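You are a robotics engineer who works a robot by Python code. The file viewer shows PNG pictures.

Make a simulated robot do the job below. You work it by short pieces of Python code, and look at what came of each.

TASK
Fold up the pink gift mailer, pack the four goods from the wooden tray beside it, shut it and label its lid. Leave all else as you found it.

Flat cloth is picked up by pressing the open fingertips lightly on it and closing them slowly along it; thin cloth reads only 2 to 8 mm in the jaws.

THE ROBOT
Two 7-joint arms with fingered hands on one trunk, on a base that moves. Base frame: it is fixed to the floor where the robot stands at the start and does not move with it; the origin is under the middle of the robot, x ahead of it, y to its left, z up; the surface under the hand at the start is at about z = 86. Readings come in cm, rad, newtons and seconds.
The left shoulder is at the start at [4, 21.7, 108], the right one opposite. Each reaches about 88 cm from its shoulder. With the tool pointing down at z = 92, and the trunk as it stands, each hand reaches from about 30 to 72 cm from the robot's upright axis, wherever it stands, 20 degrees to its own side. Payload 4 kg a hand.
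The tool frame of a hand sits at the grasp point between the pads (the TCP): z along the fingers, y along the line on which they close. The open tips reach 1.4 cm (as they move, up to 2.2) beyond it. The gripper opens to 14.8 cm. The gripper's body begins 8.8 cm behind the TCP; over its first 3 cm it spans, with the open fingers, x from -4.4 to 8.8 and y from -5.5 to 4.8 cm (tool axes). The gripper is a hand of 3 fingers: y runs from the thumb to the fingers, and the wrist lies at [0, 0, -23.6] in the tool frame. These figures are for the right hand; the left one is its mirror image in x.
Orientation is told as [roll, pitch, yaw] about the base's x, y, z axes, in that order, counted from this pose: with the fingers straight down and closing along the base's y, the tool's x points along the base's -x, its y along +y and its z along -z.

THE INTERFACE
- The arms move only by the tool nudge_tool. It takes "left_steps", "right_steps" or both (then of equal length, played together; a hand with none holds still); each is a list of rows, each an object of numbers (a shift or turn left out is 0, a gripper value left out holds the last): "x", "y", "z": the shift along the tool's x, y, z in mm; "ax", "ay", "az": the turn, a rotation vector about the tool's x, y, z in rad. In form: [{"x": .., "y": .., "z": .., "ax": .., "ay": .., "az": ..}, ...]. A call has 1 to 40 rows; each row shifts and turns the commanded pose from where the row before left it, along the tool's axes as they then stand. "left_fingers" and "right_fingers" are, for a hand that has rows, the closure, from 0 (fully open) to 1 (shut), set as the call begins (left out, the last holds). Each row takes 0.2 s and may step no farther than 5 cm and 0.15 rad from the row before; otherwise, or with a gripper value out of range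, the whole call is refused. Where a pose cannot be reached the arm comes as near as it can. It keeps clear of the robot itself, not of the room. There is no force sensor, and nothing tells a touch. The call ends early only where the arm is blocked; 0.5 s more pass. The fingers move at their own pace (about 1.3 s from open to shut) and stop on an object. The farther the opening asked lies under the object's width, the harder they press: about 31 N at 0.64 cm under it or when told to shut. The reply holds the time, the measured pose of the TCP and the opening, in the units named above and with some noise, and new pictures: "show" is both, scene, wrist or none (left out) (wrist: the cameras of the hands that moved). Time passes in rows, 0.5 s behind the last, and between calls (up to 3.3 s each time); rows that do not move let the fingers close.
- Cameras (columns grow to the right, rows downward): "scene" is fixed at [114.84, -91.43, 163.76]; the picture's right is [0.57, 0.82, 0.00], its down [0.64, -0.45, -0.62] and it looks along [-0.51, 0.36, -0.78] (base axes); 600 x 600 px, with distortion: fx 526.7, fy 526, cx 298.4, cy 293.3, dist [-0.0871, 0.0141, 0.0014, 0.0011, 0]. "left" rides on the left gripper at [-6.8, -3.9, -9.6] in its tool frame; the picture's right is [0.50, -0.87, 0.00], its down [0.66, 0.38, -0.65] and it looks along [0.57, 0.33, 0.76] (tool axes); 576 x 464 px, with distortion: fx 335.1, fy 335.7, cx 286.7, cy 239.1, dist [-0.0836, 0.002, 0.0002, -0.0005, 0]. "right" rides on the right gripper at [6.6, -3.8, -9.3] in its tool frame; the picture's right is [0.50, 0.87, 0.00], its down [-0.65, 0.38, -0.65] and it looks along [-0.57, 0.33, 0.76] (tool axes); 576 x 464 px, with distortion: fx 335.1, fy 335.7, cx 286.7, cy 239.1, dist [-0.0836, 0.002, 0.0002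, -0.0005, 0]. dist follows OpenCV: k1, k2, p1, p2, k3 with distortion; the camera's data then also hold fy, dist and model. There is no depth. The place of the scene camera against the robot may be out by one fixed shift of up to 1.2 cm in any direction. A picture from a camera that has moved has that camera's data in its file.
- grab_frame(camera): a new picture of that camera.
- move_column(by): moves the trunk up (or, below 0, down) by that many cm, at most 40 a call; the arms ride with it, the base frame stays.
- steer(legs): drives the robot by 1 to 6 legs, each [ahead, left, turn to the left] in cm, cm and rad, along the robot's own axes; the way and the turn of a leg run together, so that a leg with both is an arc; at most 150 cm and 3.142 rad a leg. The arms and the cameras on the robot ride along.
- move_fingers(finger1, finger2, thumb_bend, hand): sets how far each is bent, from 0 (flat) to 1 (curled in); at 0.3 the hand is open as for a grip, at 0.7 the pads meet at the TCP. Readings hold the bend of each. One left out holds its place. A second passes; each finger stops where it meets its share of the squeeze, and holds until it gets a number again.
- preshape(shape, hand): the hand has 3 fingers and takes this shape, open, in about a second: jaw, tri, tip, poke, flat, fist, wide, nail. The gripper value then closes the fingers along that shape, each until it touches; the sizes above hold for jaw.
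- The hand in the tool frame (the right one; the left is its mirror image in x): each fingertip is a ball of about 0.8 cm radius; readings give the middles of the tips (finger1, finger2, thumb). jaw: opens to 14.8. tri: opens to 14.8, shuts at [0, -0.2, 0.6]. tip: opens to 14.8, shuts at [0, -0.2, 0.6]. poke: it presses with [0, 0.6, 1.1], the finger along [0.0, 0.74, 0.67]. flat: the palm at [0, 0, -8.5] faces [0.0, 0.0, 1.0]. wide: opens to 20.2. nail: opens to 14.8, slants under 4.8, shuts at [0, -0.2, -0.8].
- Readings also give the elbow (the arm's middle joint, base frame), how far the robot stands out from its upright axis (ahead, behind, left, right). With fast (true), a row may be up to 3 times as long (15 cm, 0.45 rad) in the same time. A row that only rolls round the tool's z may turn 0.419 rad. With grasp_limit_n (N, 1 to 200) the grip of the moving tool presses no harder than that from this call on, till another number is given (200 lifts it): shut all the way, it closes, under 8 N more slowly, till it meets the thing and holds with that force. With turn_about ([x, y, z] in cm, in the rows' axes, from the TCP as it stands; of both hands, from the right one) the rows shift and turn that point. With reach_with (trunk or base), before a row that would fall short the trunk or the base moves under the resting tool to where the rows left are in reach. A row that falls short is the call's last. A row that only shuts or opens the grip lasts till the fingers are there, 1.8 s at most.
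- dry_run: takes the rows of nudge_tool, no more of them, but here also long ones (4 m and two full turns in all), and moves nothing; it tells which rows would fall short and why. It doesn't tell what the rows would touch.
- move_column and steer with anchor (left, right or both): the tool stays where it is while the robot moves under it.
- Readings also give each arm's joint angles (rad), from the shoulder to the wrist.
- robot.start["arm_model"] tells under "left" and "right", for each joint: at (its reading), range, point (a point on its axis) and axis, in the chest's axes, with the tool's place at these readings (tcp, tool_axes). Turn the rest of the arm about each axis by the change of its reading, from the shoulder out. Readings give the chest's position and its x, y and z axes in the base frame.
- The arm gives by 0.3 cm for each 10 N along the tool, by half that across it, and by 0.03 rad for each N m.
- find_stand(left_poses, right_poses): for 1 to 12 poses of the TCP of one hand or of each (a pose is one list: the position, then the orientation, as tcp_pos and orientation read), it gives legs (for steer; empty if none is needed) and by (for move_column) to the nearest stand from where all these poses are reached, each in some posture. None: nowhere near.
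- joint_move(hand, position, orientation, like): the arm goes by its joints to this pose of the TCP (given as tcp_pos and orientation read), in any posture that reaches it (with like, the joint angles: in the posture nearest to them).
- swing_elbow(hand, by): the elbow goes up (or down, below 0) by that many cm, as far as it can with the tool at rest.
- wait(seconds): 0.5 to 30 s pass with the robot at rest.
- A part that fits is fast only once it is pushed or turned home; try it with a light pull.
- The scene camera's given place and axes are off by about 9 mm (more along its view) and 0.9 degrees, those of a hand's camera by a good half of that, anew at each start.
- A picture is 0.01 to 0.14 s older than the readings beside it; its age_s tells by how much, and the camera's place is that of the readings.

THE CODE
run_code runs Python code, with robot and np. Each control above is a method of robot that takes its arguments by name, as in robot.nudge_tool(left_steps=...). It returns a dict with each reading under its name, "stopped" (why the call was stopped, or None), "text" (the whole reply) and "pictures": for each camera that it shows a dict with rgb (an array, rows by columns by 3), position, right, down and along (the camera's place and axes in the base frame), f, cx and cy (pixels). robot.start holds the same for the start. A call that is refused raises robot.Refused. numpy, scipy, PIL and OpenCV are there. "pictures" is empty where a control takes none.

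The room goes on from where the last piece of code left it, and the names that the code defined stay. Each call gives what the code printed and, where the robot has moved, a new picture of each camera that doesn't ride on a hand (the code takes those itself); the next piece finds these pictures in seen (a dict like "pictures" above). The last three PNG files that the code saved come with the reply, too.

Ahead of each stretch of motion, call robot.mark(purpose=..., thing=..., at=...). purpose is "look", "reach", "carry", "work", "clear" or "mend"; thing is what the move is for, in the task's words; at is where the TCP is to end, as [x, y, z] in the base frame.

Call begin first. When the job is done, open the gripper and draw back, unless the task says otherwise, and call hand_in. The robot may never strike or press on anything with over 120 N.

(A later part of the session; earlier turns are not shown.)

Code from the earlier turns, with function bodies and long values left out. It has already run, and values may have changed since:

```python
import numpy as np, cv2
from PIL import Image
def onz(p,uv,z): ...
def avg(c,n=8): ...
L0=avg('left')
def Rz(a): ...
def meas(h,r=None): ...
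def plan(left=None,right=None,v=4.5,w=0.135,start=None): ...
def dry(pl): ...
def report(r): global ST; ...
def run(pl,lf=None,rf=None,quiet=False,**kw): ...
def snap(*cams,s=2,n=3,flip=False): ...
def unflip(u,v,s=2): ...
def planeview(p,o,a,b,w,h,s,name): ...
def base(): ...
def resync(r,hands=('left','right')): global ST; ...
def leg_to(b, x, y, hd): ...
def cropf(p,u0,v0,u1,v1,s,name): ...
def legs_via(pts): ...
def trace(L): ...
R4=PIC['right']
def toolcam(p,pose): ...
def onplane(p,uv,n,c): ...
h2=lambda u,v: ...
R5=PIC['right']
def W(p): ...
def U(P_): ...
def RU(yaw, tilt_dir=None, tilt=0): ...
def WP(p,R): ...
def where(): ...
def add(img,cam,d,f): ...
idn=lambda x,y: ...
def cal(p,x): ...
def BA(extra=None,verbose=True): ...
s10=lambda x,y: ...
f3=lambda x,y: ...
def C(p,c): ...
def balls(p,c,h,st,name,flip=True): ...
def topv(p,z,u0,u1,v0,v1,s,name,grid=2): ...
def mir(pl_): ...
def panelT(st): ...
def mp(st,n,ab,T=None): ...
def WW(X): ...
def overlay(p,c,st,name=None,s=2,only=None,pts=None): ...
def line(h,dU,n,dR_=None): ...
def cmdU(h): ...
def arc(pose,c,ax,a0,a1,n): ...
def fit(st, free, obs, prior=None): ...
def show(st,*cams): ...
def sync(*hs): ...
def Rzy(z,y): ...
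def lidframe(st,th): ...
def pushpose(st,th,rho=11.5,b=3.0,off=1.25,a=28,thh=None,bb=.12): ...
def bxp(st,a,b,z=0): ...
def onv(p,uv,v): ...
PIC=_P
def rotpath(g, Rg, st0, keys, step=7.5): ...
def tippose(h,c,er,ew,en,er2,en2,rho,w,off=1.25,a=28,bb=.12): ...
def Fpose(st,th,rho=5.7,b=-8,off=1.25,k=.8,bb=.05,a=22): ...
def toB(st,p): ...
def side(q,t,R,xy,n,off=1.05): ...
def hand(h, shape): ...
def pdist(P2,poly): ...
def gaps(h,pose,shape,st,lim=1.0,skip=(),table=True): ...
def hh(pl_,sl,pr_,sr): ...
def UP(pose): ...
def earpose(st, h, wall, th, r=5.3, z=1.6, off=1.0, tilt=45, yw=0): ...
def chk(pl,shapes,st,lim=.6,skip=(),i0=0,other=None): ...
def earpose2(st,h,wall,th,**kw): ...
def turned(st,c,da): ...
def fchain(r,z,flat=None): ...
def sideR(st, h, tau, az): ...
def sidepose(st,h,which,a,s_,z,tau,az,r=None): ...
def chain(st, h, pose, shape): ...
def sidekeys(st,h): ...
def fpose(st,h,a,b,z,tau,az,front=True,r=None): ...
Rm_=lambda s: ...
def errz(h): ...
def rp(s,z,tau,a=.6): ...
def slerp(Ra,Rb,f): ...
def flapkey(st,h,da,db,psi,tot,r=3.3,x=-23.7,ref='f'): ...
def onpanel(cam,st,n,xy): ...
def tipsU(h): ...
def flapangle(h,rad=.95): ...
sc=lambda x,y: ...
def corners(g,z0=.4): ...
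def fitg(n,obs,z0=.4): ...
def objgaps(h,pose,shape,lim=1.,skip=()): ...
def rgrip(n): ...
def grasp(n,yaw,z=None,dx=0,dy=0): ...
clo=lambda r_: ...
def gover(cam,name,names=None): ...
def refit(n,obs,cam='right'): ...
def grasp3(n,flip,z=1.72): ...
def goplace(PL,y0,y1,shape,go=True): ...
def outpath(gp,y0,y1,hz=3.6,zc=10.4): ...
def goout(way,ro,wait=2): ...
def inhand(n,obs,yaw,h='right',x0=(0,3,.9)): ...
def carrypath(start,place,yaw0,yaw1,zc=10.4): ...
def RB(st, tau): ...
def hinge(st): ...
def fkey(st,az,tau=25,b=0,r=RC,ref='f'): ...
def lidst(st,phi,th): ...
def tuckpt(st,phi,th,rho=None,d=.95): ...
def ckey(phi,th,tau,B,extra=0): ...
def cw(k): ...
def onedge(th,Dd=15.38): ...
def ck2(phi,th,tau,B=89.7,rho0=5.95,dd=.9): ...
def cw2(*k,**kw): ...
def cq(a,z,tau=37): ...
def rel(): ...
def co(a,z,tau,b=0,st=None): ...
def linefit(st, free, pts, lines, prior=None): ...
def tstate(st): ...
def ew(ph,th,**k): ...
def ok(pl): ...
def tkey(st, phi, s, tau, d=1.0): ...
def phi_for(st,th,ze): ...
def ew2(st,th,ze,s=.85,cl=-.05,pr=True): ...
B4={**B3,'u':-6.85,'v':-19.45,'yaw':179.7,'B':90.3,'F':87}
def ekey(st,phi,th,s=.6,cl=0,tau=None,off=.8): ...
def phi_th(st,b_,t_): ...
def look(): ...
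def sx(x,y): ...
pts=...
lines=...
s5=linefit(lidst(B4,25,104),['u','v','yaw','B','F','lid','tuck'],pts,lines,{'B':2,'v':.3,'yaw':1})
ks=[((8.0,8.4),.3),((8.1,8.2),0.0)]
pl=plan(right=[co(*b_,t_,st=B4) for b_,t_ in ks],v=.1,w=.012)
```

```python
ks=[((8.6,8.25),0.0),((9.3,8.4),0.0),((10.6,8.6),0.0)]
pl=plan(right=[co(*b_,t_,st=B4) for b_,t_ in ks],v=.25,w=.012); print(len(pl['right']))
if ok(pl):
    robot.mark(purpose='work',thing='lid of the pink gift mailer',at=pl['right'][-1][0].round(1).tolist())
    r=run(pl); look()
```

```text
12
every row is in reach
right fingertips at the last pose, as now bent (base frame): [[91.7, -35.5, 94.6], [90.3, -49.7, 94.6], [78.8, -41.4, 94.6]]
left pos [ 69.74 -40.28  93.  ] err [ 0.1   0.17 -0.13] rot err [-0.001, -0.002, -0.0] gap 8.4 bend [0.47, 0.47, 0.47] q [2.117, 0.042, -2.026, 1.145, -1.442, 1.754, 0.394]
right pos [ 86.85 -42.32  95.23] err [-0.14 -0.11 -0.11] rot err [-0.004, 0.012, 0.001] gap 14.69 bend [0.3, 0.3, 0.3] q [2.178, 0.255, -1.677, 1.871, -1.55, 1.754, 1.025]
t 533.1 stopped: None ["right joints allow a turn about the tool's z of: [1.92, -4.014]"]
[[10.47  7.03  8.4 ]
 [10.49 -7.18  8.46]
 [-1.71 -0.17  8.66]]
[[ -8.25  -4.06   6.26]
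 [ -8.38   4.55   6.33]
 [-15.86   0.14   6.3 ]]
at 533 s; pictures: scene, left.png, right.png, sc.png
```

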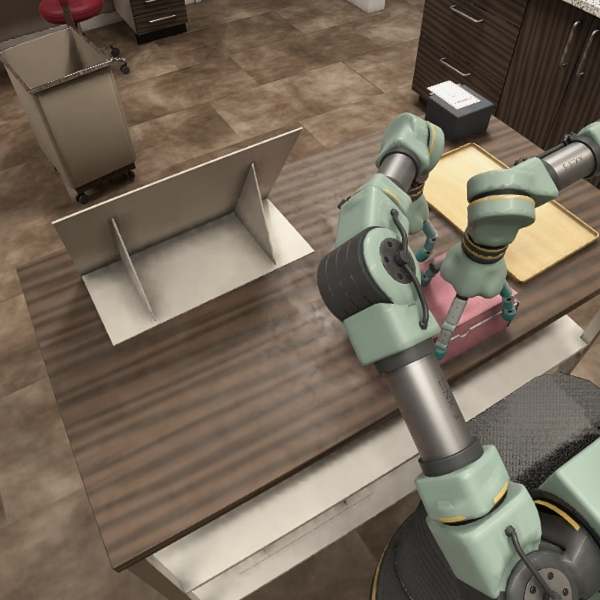

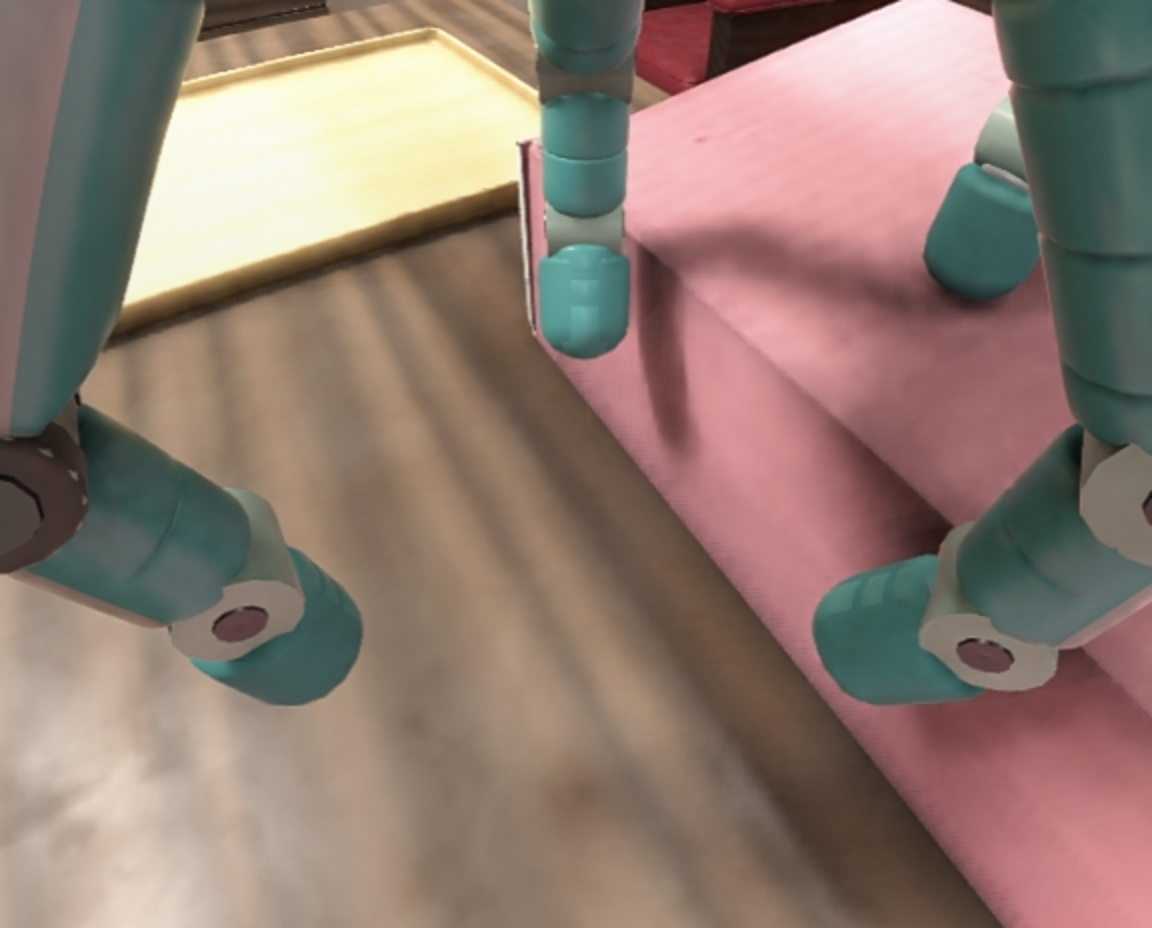

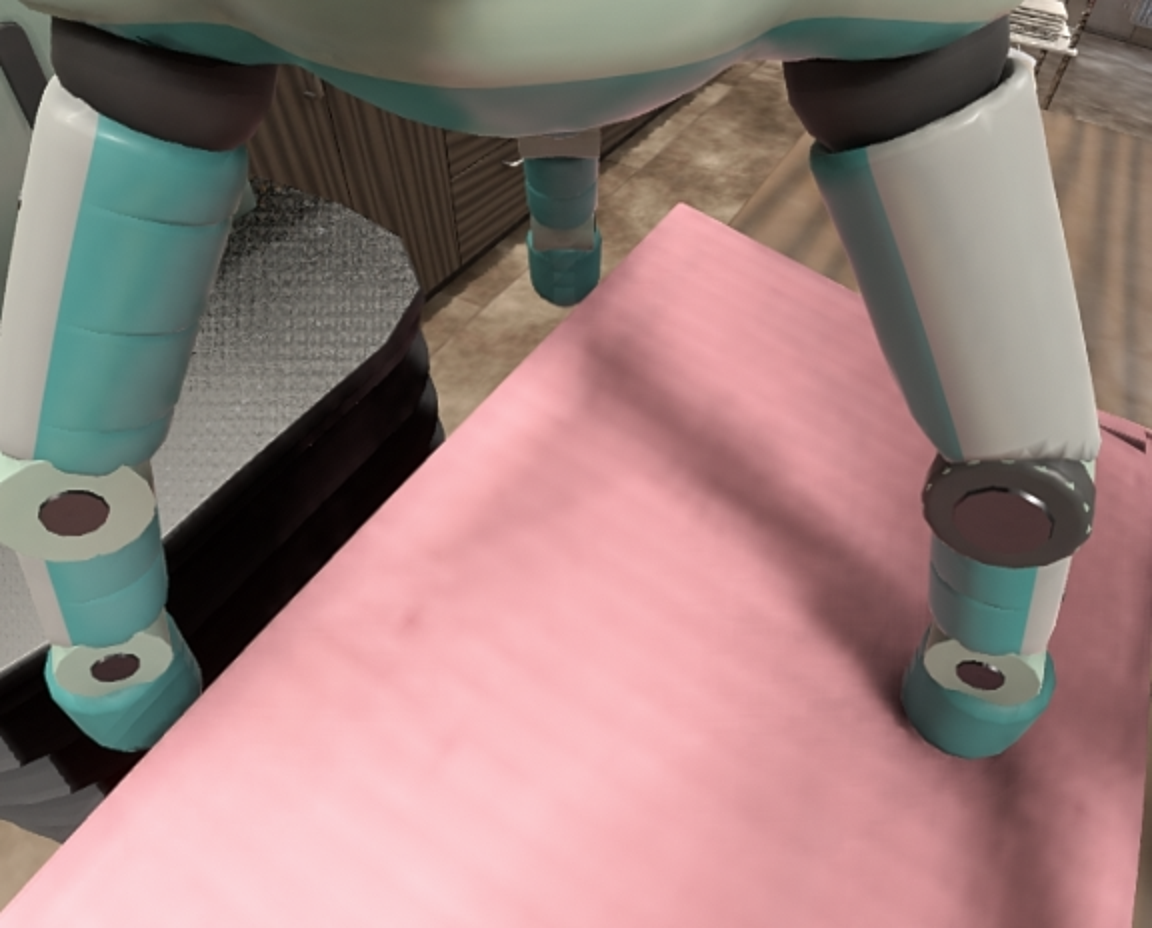

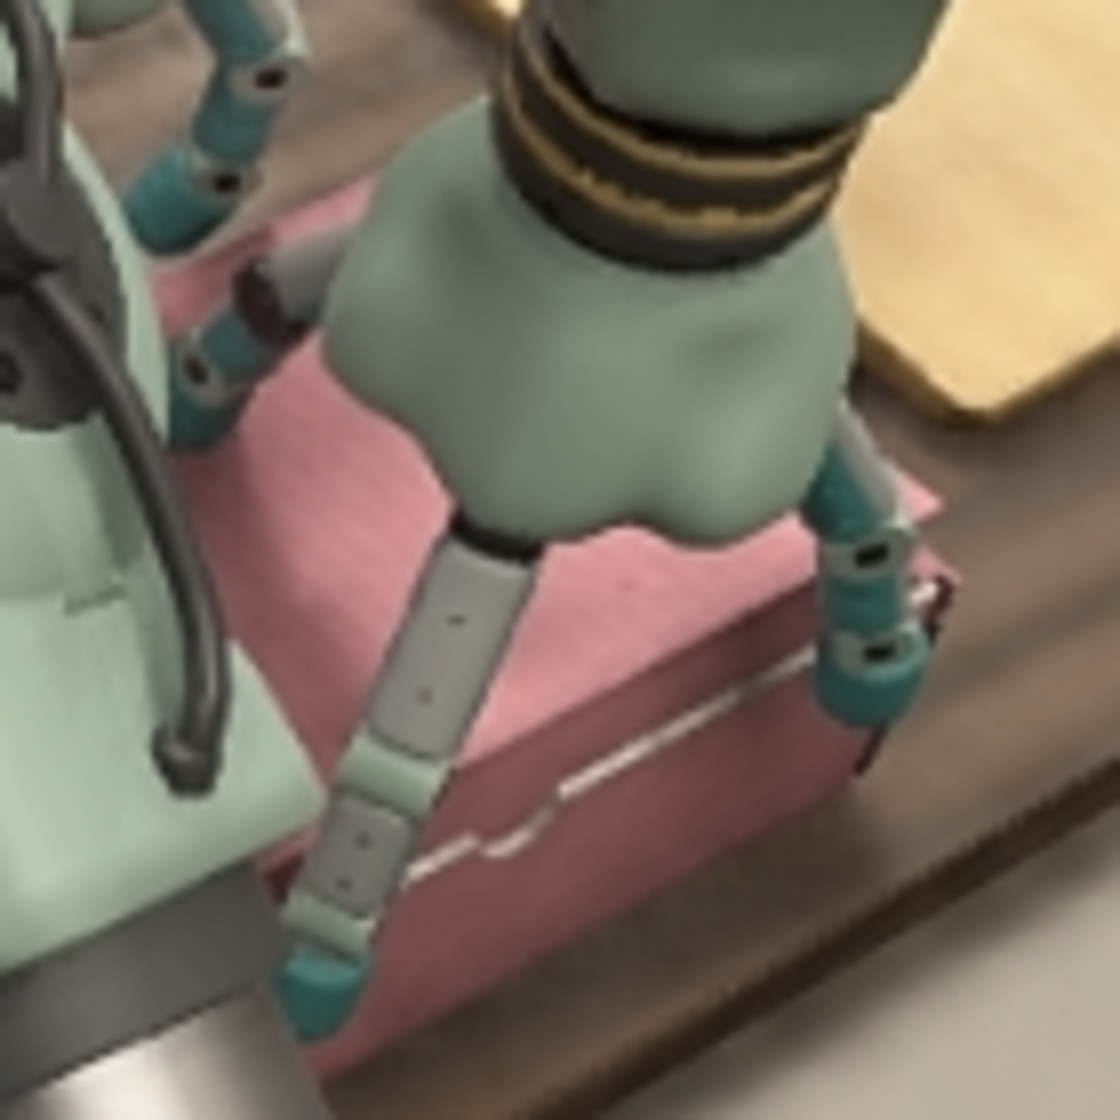

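```python
ks=[((10.9,8.1),0.0),((11.0,7.65),0.0)]
pl=plan(right=[co(*b_,t_,st=B4) for b_,t_ in ks],v=.2,w=.012); print(len(pl['right']))
if ok(pl):
    robot.mark(purpose='work',thing='lid of the pink gift mailer',at=pl['right'][-1][0].round(1).tolist())
    r=run(pl); look()
```

```text
7
every row is in reach
right fingertips at the last pose, as now bent (base frame): [[92.1, -35.6, 93.6], [90.7, -49.7, 93.7], [79.3, -41.4, 93.7]]
left pos [ 69.78 -40.27  93.01] err [ 0.14  0.18 -0.12] rot err [-0.001, 0.0, -0.001] gap 8.4 bend [0.47, 0.47, 0.47] q [2.117, 0.042, -2.026, 1.145, -1.442, 1.754, 0.394]
right pos [ 87.23 -42.21  94.69] err [-0.16  0.04  0.3 ] rot err [-0.001, 0.019, -0.003] gap 14.77 bend [0.3, 0.3, 0.3] q [2.168, 0.255, -1.676, 1.899, -1.56, 1.737, 1.059]
t 534.8 stopped: None ["right joints allow a turn about the tool's z of: [1.92, -4.014]"]
[[10.86  7.16  7.84]
 [10.83 -7.05  7.87]
 [-1.62  0.04  8.13]]
[[ -8.22  -4.05   6.27]
 [ -8.34   4.57   6.34]
 [-15.82   0.16   6.32]]
at 535 s; pictures: scene, left.png, right.png, sc.png
```

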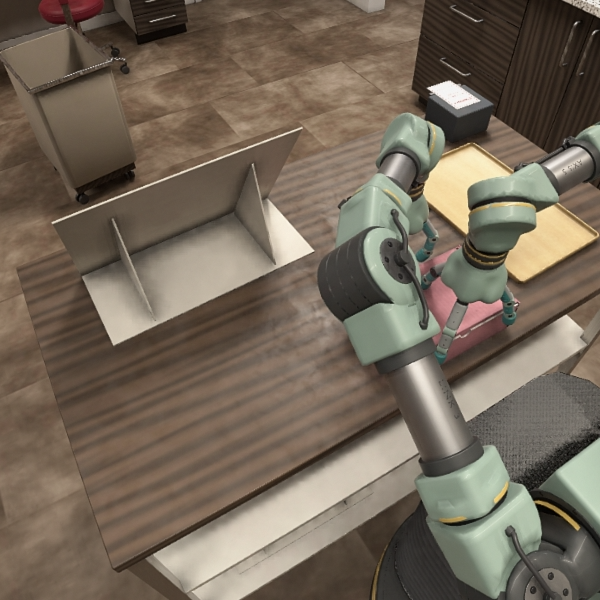

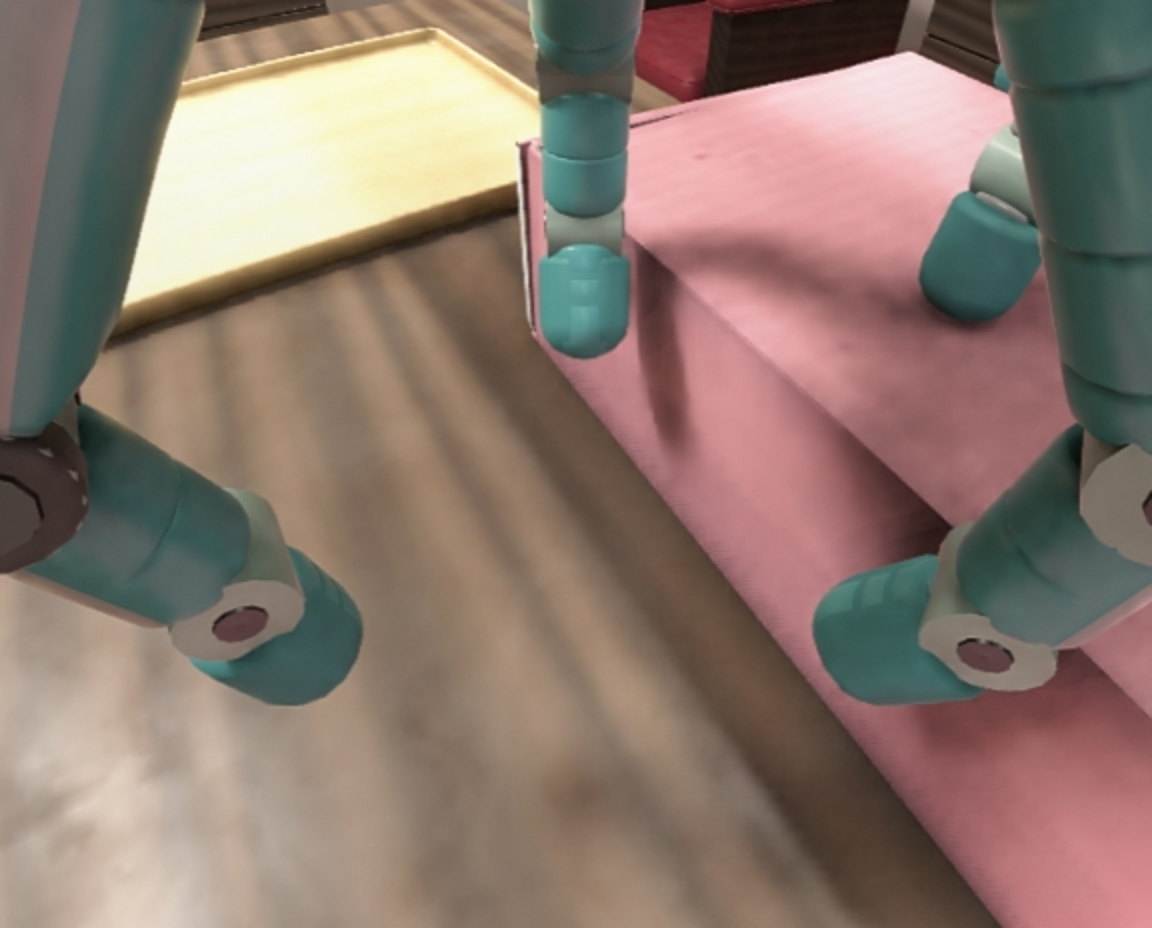

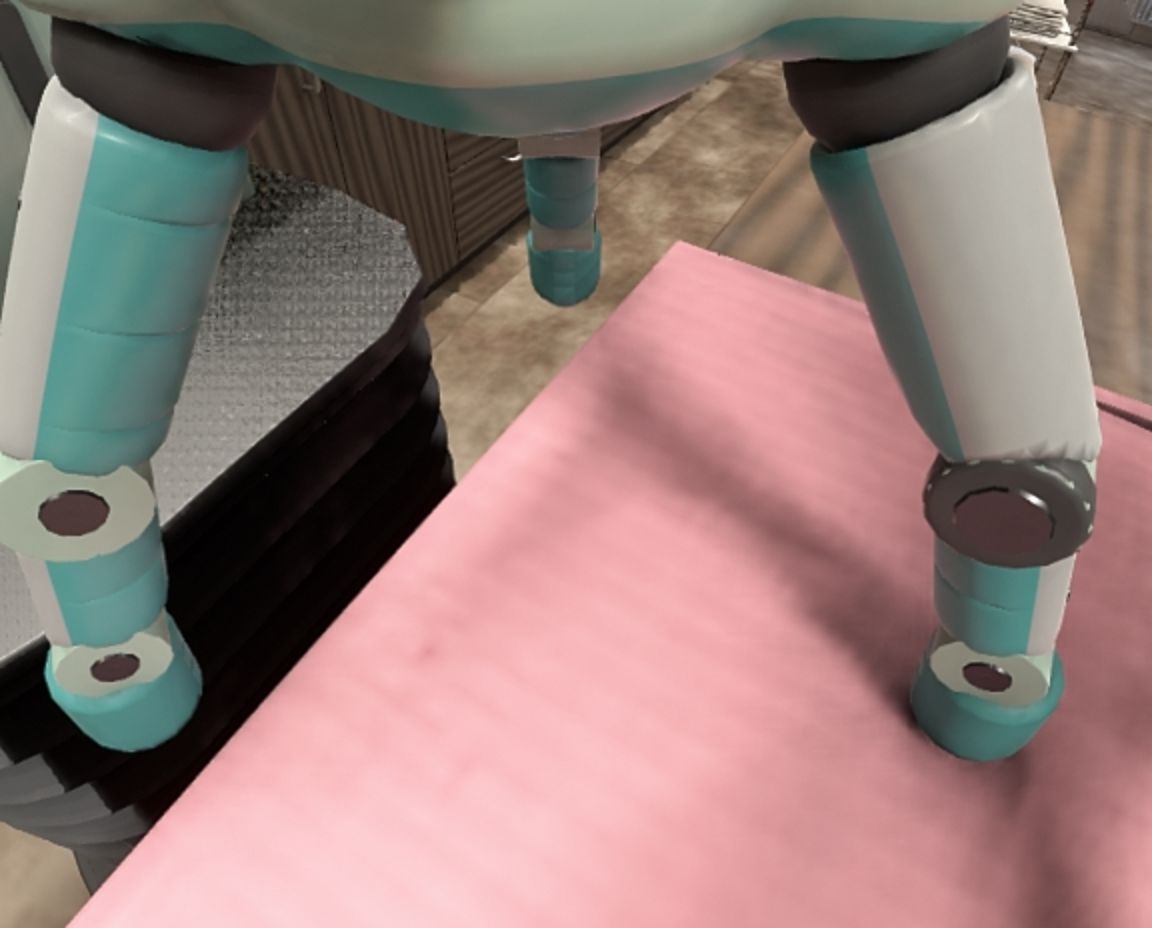

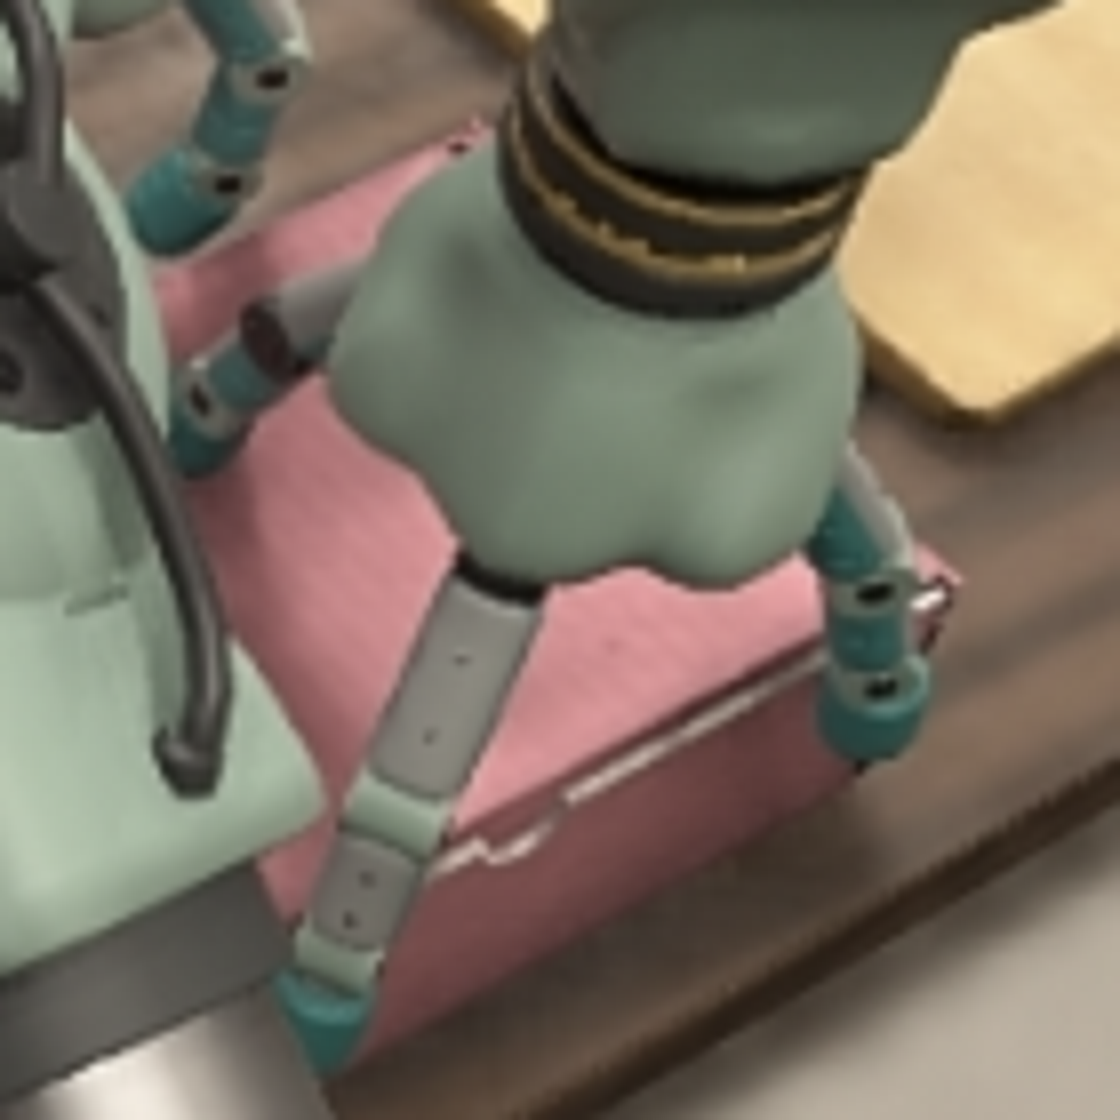

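```python
ks=[((11.1,7.1),0.0)]
pl=plan(right=[co(*b_,t_,st=B4) for b_,t_ in ks],v=.2,w=.012); print(len(pl['right']))
if ok(pl):
    robot.mark(purpose='work',thing='lid of the pink gift mailer',at=pl['right'][-1][0].round(1).tolist())
    r=run(pl); look()
```

```text
4
every row is in reach
right fingertips at the last pose, as now bent (base frame): [[92.2, -35.6, 93.1], [90.8, -49.7, 93.1], [79.2, -41.4, 93.1]]
left pos [ 69.69 -40.33  92.95] err [ 0.05  0.12 -0.18] rot err [-0.001, 0.0, -0.0] gap 8.4 bend [0.47, 0.47, 0.47] q [2.117, 0.042, -2.026, 1.143, -1.442, 1.754, 0.393]
right pos [ 87.36 -42.25  94.24] err [-0.12  0.01  0.4 ] rot err [-0.003, 0.032, -0.002] gap 14.78 bend [0.3, 0.3, 0.3] q [2.162, 0.257, -1.677, 1.916, -1.573, 1.723, 1.082]
t 536.0 stopped: None ["right joints allow a turn about the tool's z of: [1.92, -4.014]"]
[[10.98  7.13  7.32]
 [10.96 -7.08  7.39]
 [-1.49 -0.    7.79]]
[[ -8.3   -4.12   6.21]
 [ -8.43   4.5    6.28]
 [-15.91   0.09   6.26]]
at 536 s; pictures: scene, left.png, right.png, sc.png
```

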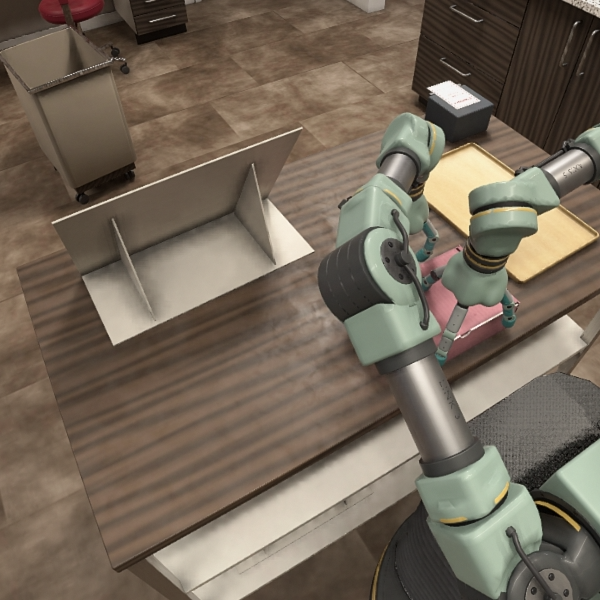

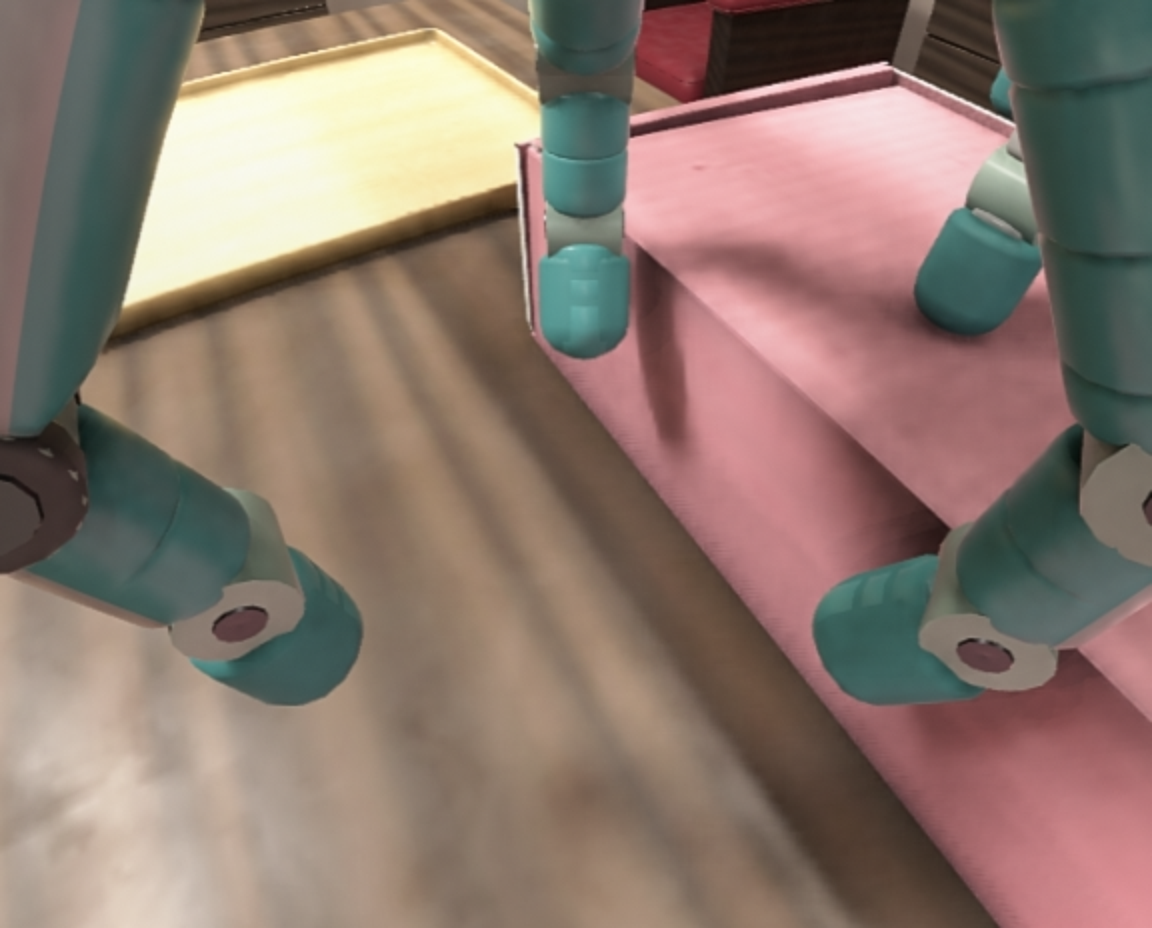

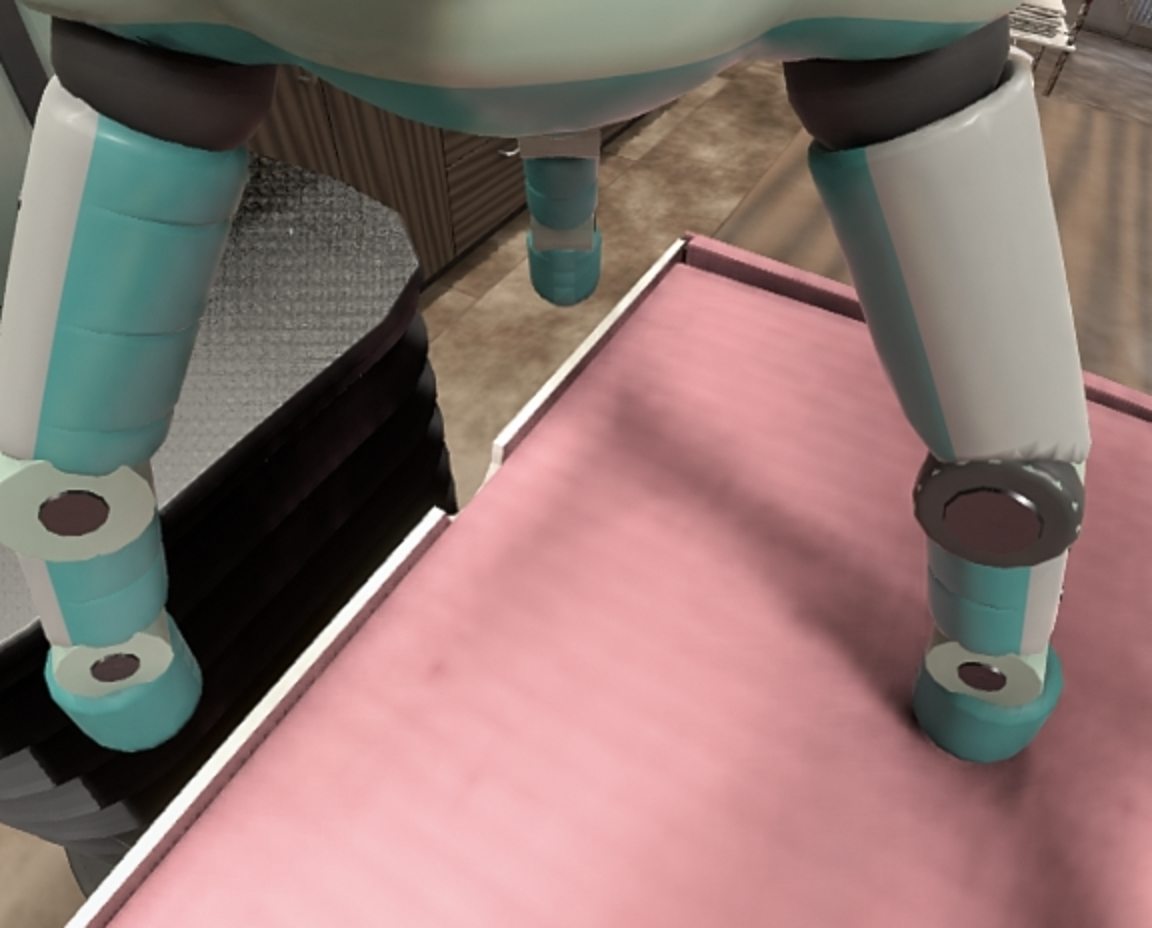

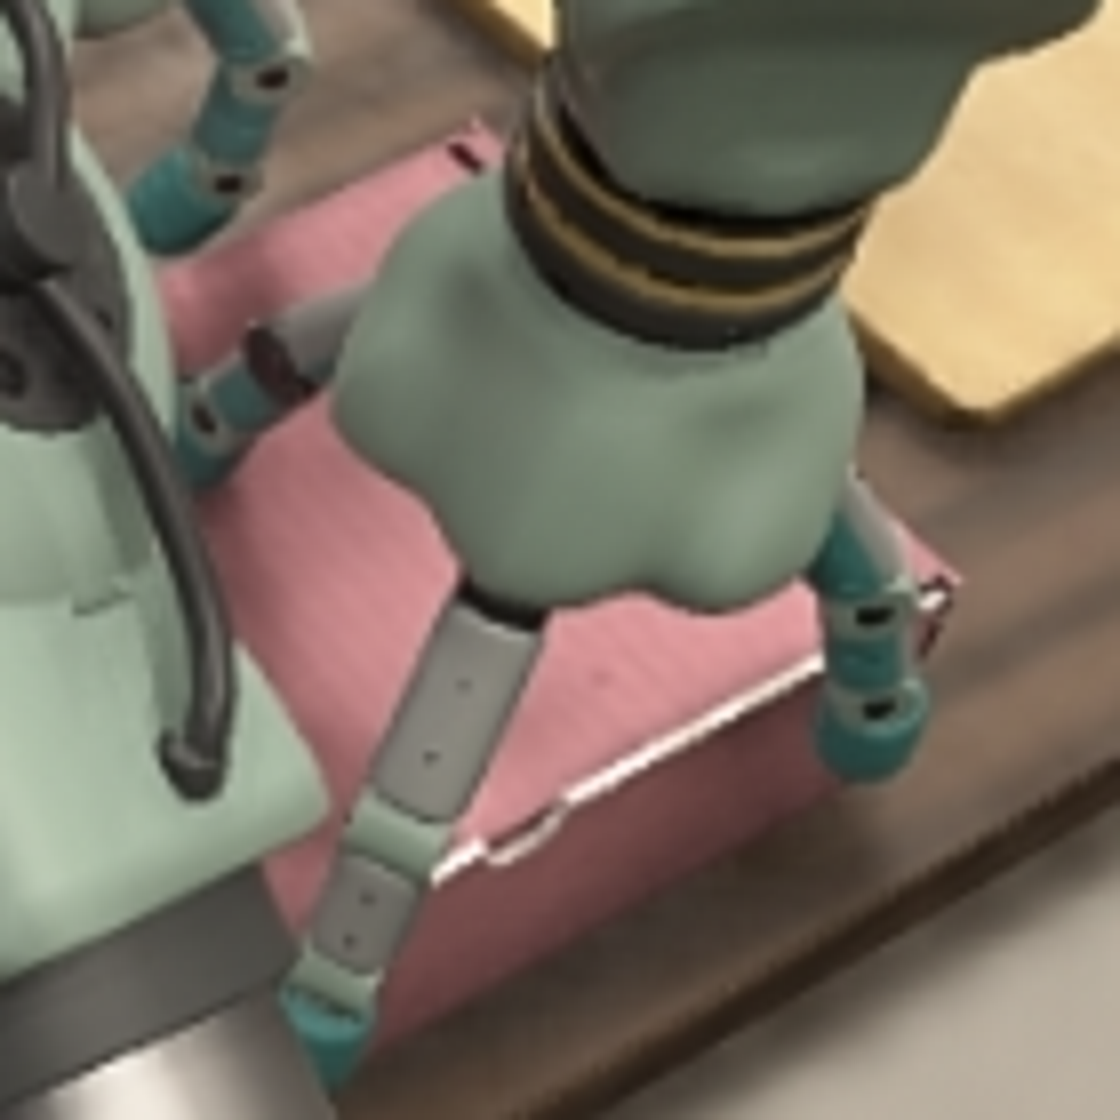

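```python
def sv(p,name,s=2,flip=True):
    a=p['rgb'][::-1,::-1] if flip else p['rgb']
    Image.fromarray(a).resize((a.shape[1]*s,a.shape[0]*s),Image.BICUBIC).save(name)
sv(R4,'a.png'); sv(R5,'b.png'); sv(L0,'c.png')
```

```text
at 536 s; pictures: a.png, b.png, c.png
```

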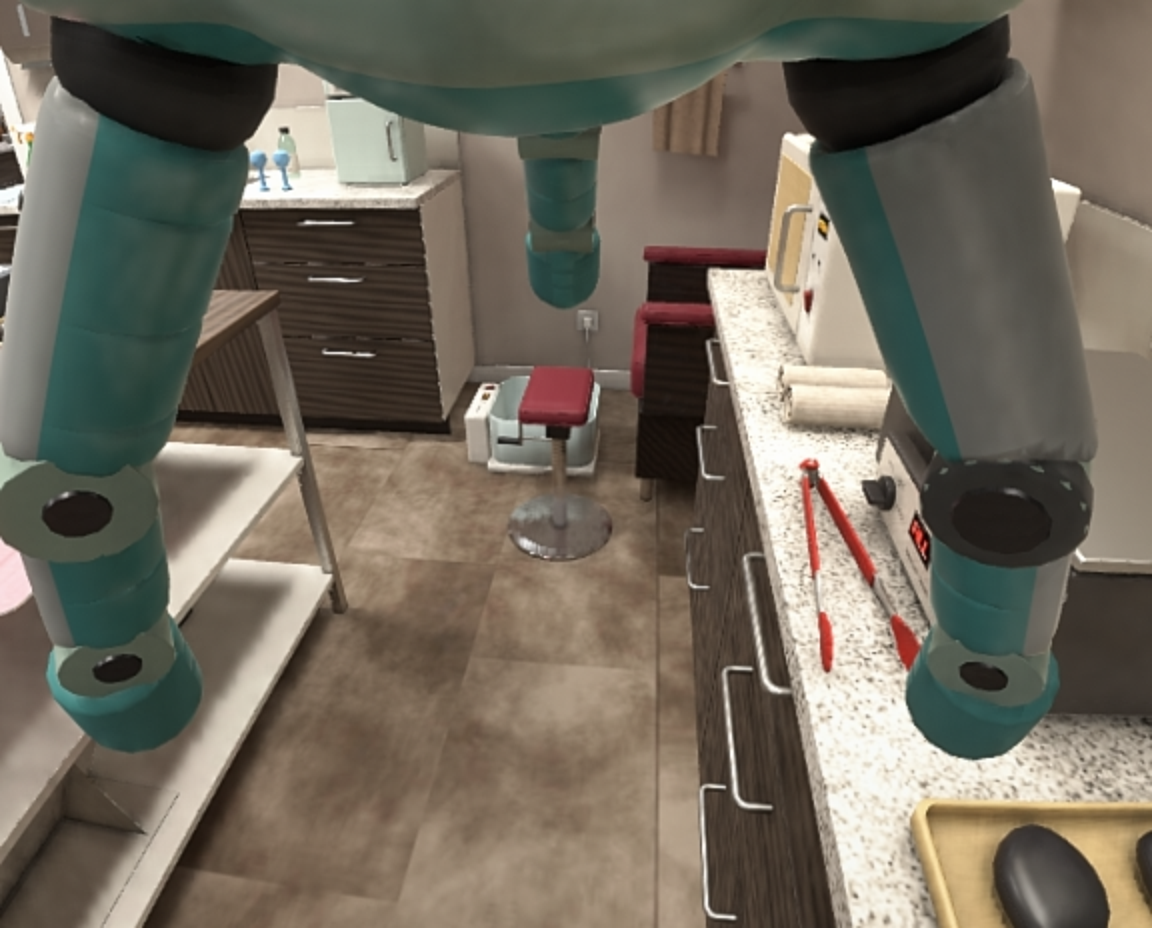

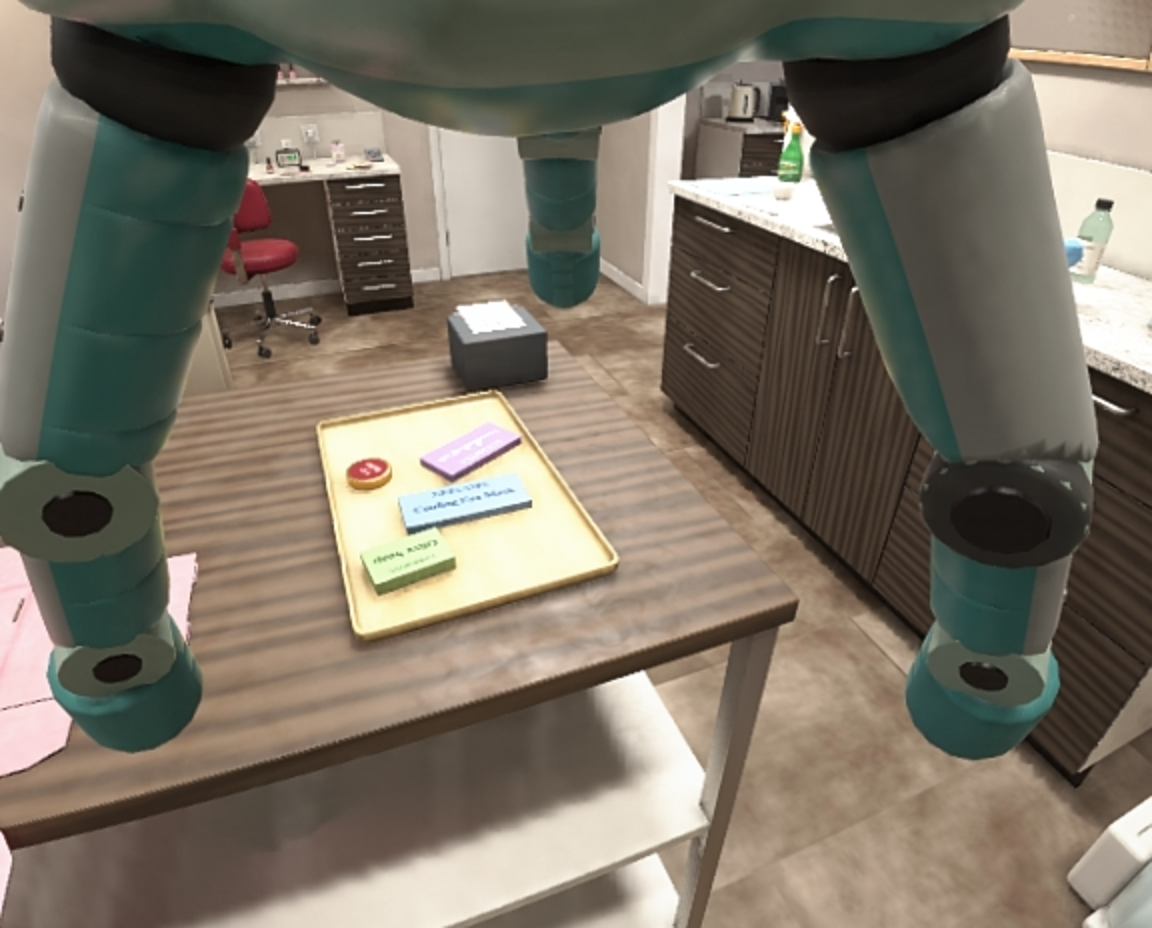

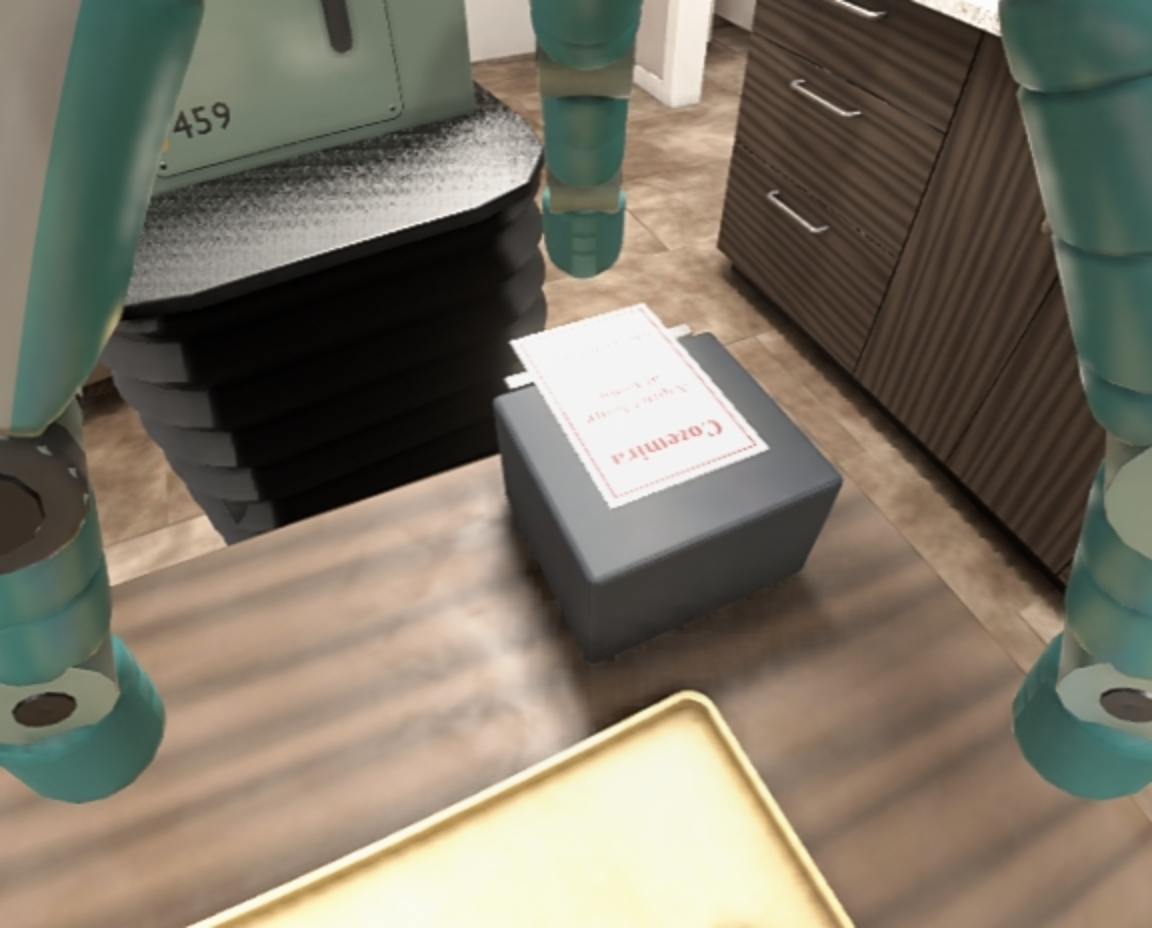

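```python
c4=C(R4,'right'); c5=C(R5,'right'); cL0=C(L0,'left')
def fl(c,xy,z=0): return onz(c,np.array([unflip(*xy)]),z)[0]
for n,xy,z in [('leg foot',(340,612),0),('table corner',(279,291),86.14),('disc left',(507,527),1),('disc near',(560,560),0),('disc right',(613,527),1),('disc far',(560,494),1),('bath NL',(470,463),0),('bath N2',(487,472),0),('bath NR',(594,475),0),('cab corner',(449,432),0),('cab bottom',(250,422),0),('cab body corner',(445,420),10),('chair leg',(646,500),0),('wall',(475,383),0)]:
    p=fl(c4,xy,z); print(n,p.round(1),U(p).round(1))
for z in (35,40,45,50): print(z,[fl(c4,xy,z)[:2].round(1).tolist() for xy in [(519,412),(588,414),(533,367),(593,368),(560,430)]],fl(c4,(498,440),z-8)[:2].round(1))
for n,xy,z in [('table corner',(797,601),86.14),('cab corner',(1078,783),0),('cab body',(1086,765),10),('cab far',(663,388),10),('cab mid',(872,585),10),('bath',(1068,880),15)]:
    p=fl(c5,xy,z); print(n,p.round(1),U(p).round(1))
for n,xy,z in [('l1',(510,342),93.6),('l2',(643,303),93.6),('l3',(611,506),93.6),('l4',(769,448),93.6),('bar L',(505,381),93.4),('bar R',(690,328),93.4),('disp FL',(495,400),93.3),('disp FR',(713,334),93.3),('disp BL',(594,580),93.3),('disp BR',(841,480),93.3),('disp BL bottom',(592,662),86.14),('disp BR bottom',(803,567),86.14)]:
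    p=fl(cL0,xy,z); print(n,p.round(1),U(p).round(2))
```

```text
leg foot [95.4 12.6  0. ] [-16.7 -74.8 -86.1]
table corner [98.1 14.7 86.1] [-19.2 -77.2   0. ]
disc left [136.6  48.2   1. ] [ -54.4 -114.   -85.1]
disc near [153.1  34.4   0. ] [ -72.1 -101.8  -86.1]
disc right [168.9  48.5   1. ] [ -86.5 -117.3  -85.1]
disc far [152.3  65.6   1. ] [ -68.4 -132.8  -85.1]
bath NL [120.   85.4   0. ] [ -34.5 -149.5  -86.1]
bath N2 [126.7  79.8   0. ] [ -41.6 -144.5  -86.1]
bath NR [163.6  78.3   0. ] [ -78.6 -146.5  -86.1]
cab corner [108.9 107.    0. ] [ -21.4 -170.   -86.1]
cab bottom [ 27.7 114.1   0. ] [  60.  -169.6  -86.1]
cab body corner [109.8  98.4  10. ] [ -23.1 -161.6  -76.1]
chair leg [180.3  64.    0. ] [ -96.5 -133.7  -86.1]
wall [113.2 149.3   0. ] [ -21.8 -212.5  -86.1]
35 [[140.8, 58.8], [160.9, 57.8], [143.0, 89.9], [162.8, 89.4], [153.0, 48.5]] [134.5  56.2]
40 [[141.7, 49.6], [160.7, 48.7], [143.8, 79.1], [162.6, 78.6], [153.3, 39.8]] [135.6  47.9]
45 [[142.6, 40.4], [160.6, 39.5], [144.6, 68.2], [162.3, 67.7], [153.5, 31.2]] [136.8  39.5]
50 [[143.5, 31.2], [160.4, 30.4], [145.4, 57.3], [162.0, 56.9], [153.8, 22.5]] [137.9  31.2]
table corner [97.6 14.7 86.1] [-18.6 -77.1   0. ]
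cab corner [108.5 107.1   0. ] [ -21.  -170.   -86.1]
cab body [108.4 102.3  10. ] [ -21.4 -165.3  -76.1]
cab far [-70.3 115.9  10. ] [ 157.8 -162.4  -76.1]
cab mid [ 49.  103.2  10. ] [  37.9 -160.7  -76.1]
bath [120.8  73.2  15. ] [ -36.4 -137.4  -71.1]
l1 [32.3  5.2 93.6] [ 45.49 -61.54   7.46]
l2 [32.9 12.7 93.6] [ 45.53 -69.13   7.46]
l3 [43.4  4.1 93.6] [ 34.27 -61.57   7.46]
l4 [44.3 11.7 93.6] [ 34.16 -69.14   7.46]
bar L [34.5  3.8 93.4] [ 43.12 -60.37   7.26]
bar R [35.7 13.8 93.4] [ 42.86 -70.46   7.26]
disp FL [35.4  2.8 93.3] [ 42.2  -59.52   7.16]
disp FR [36.6 14.6 93.3] [ 42.05 -71.36   7.16]
disp BL [45.8  1.9 93.3] [ 31.68 -59.58   7.16]
disp BR [47.  13.4 93.3] [ 31.56 -71.09   7.16]
disp BL bottom [45.9  1.9 86.1] [ 31.61 -59.57   0.  ]
disp BR bottom [47.  13.6 86.1] [ 31.6  -71.35   0.  ]
at 536 s; pictures: none, as the robot has not moved
```

```python
cS=C(PIC['scene'],'scene')
for n,xy,z in [('bin wheel1',(162,402),0),('bin wheel2',(262,358),0),('bin top1',(62,185),75),('bin top2',(228,118),75)]:
    p=onz(cS,np.array([h2(*xy)]),z)[0]; print(n,p.round(1))
print(cmdU('left')[0], base())
ws=[WP([5.5,-17.5,12],RU(90)),WP([4,-8,23],RU(90,0,25)),WP([0,0,33],RU(90,0,70))]
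pl=plan(left=ws,v=3.0,w=.1); print(len(pl['left']))
print([hh(UP(p),(5,5,5),cmdU('right'),(8.2,)*3)[0] for p in pl['left']])
test=plan(left=ws+[WP([4,0,14],RU(90,0,90)),WP([8,0,7.5],RU(90,0,90))],v=4,w=.14); dry(test)
```

```text
bin wheel1 [-103.   -68.2    0. ]
bin wheel2 [-103.3  -41.8    0. ]
bin top1 [-68.1 -73.1  75. ]
bin top2 [-71.2 -41.9  75. ]
[  4.09 -19.57   6.99] [124.6  -45.4    3.06]
16
[6.71, 7.36, 7.57, 7.93, 7.89, 7.44, 7.59, 7.84, 8.13, 8.59, 8.9, 9.11, 9.37, 9.62, 9.77, 9.79]
left hand would fall short: row 14, 15, 16, 17, 18, 19 (row 14: joint 5 at its end (1 is at the shoulder); short by 1.6 cm and 0.017 rad; another posture of the arm reaches the last pose; with reach_with the robot looks for a place from which the rows are in reach)
left fingertips at the last pose, as now bent (base frame): [[63.0, -63.9, 91.0], [63.9, -55.3, 90.9], [63.4, -59.6, 98.5]]
at 536 s; pictures: scene
```

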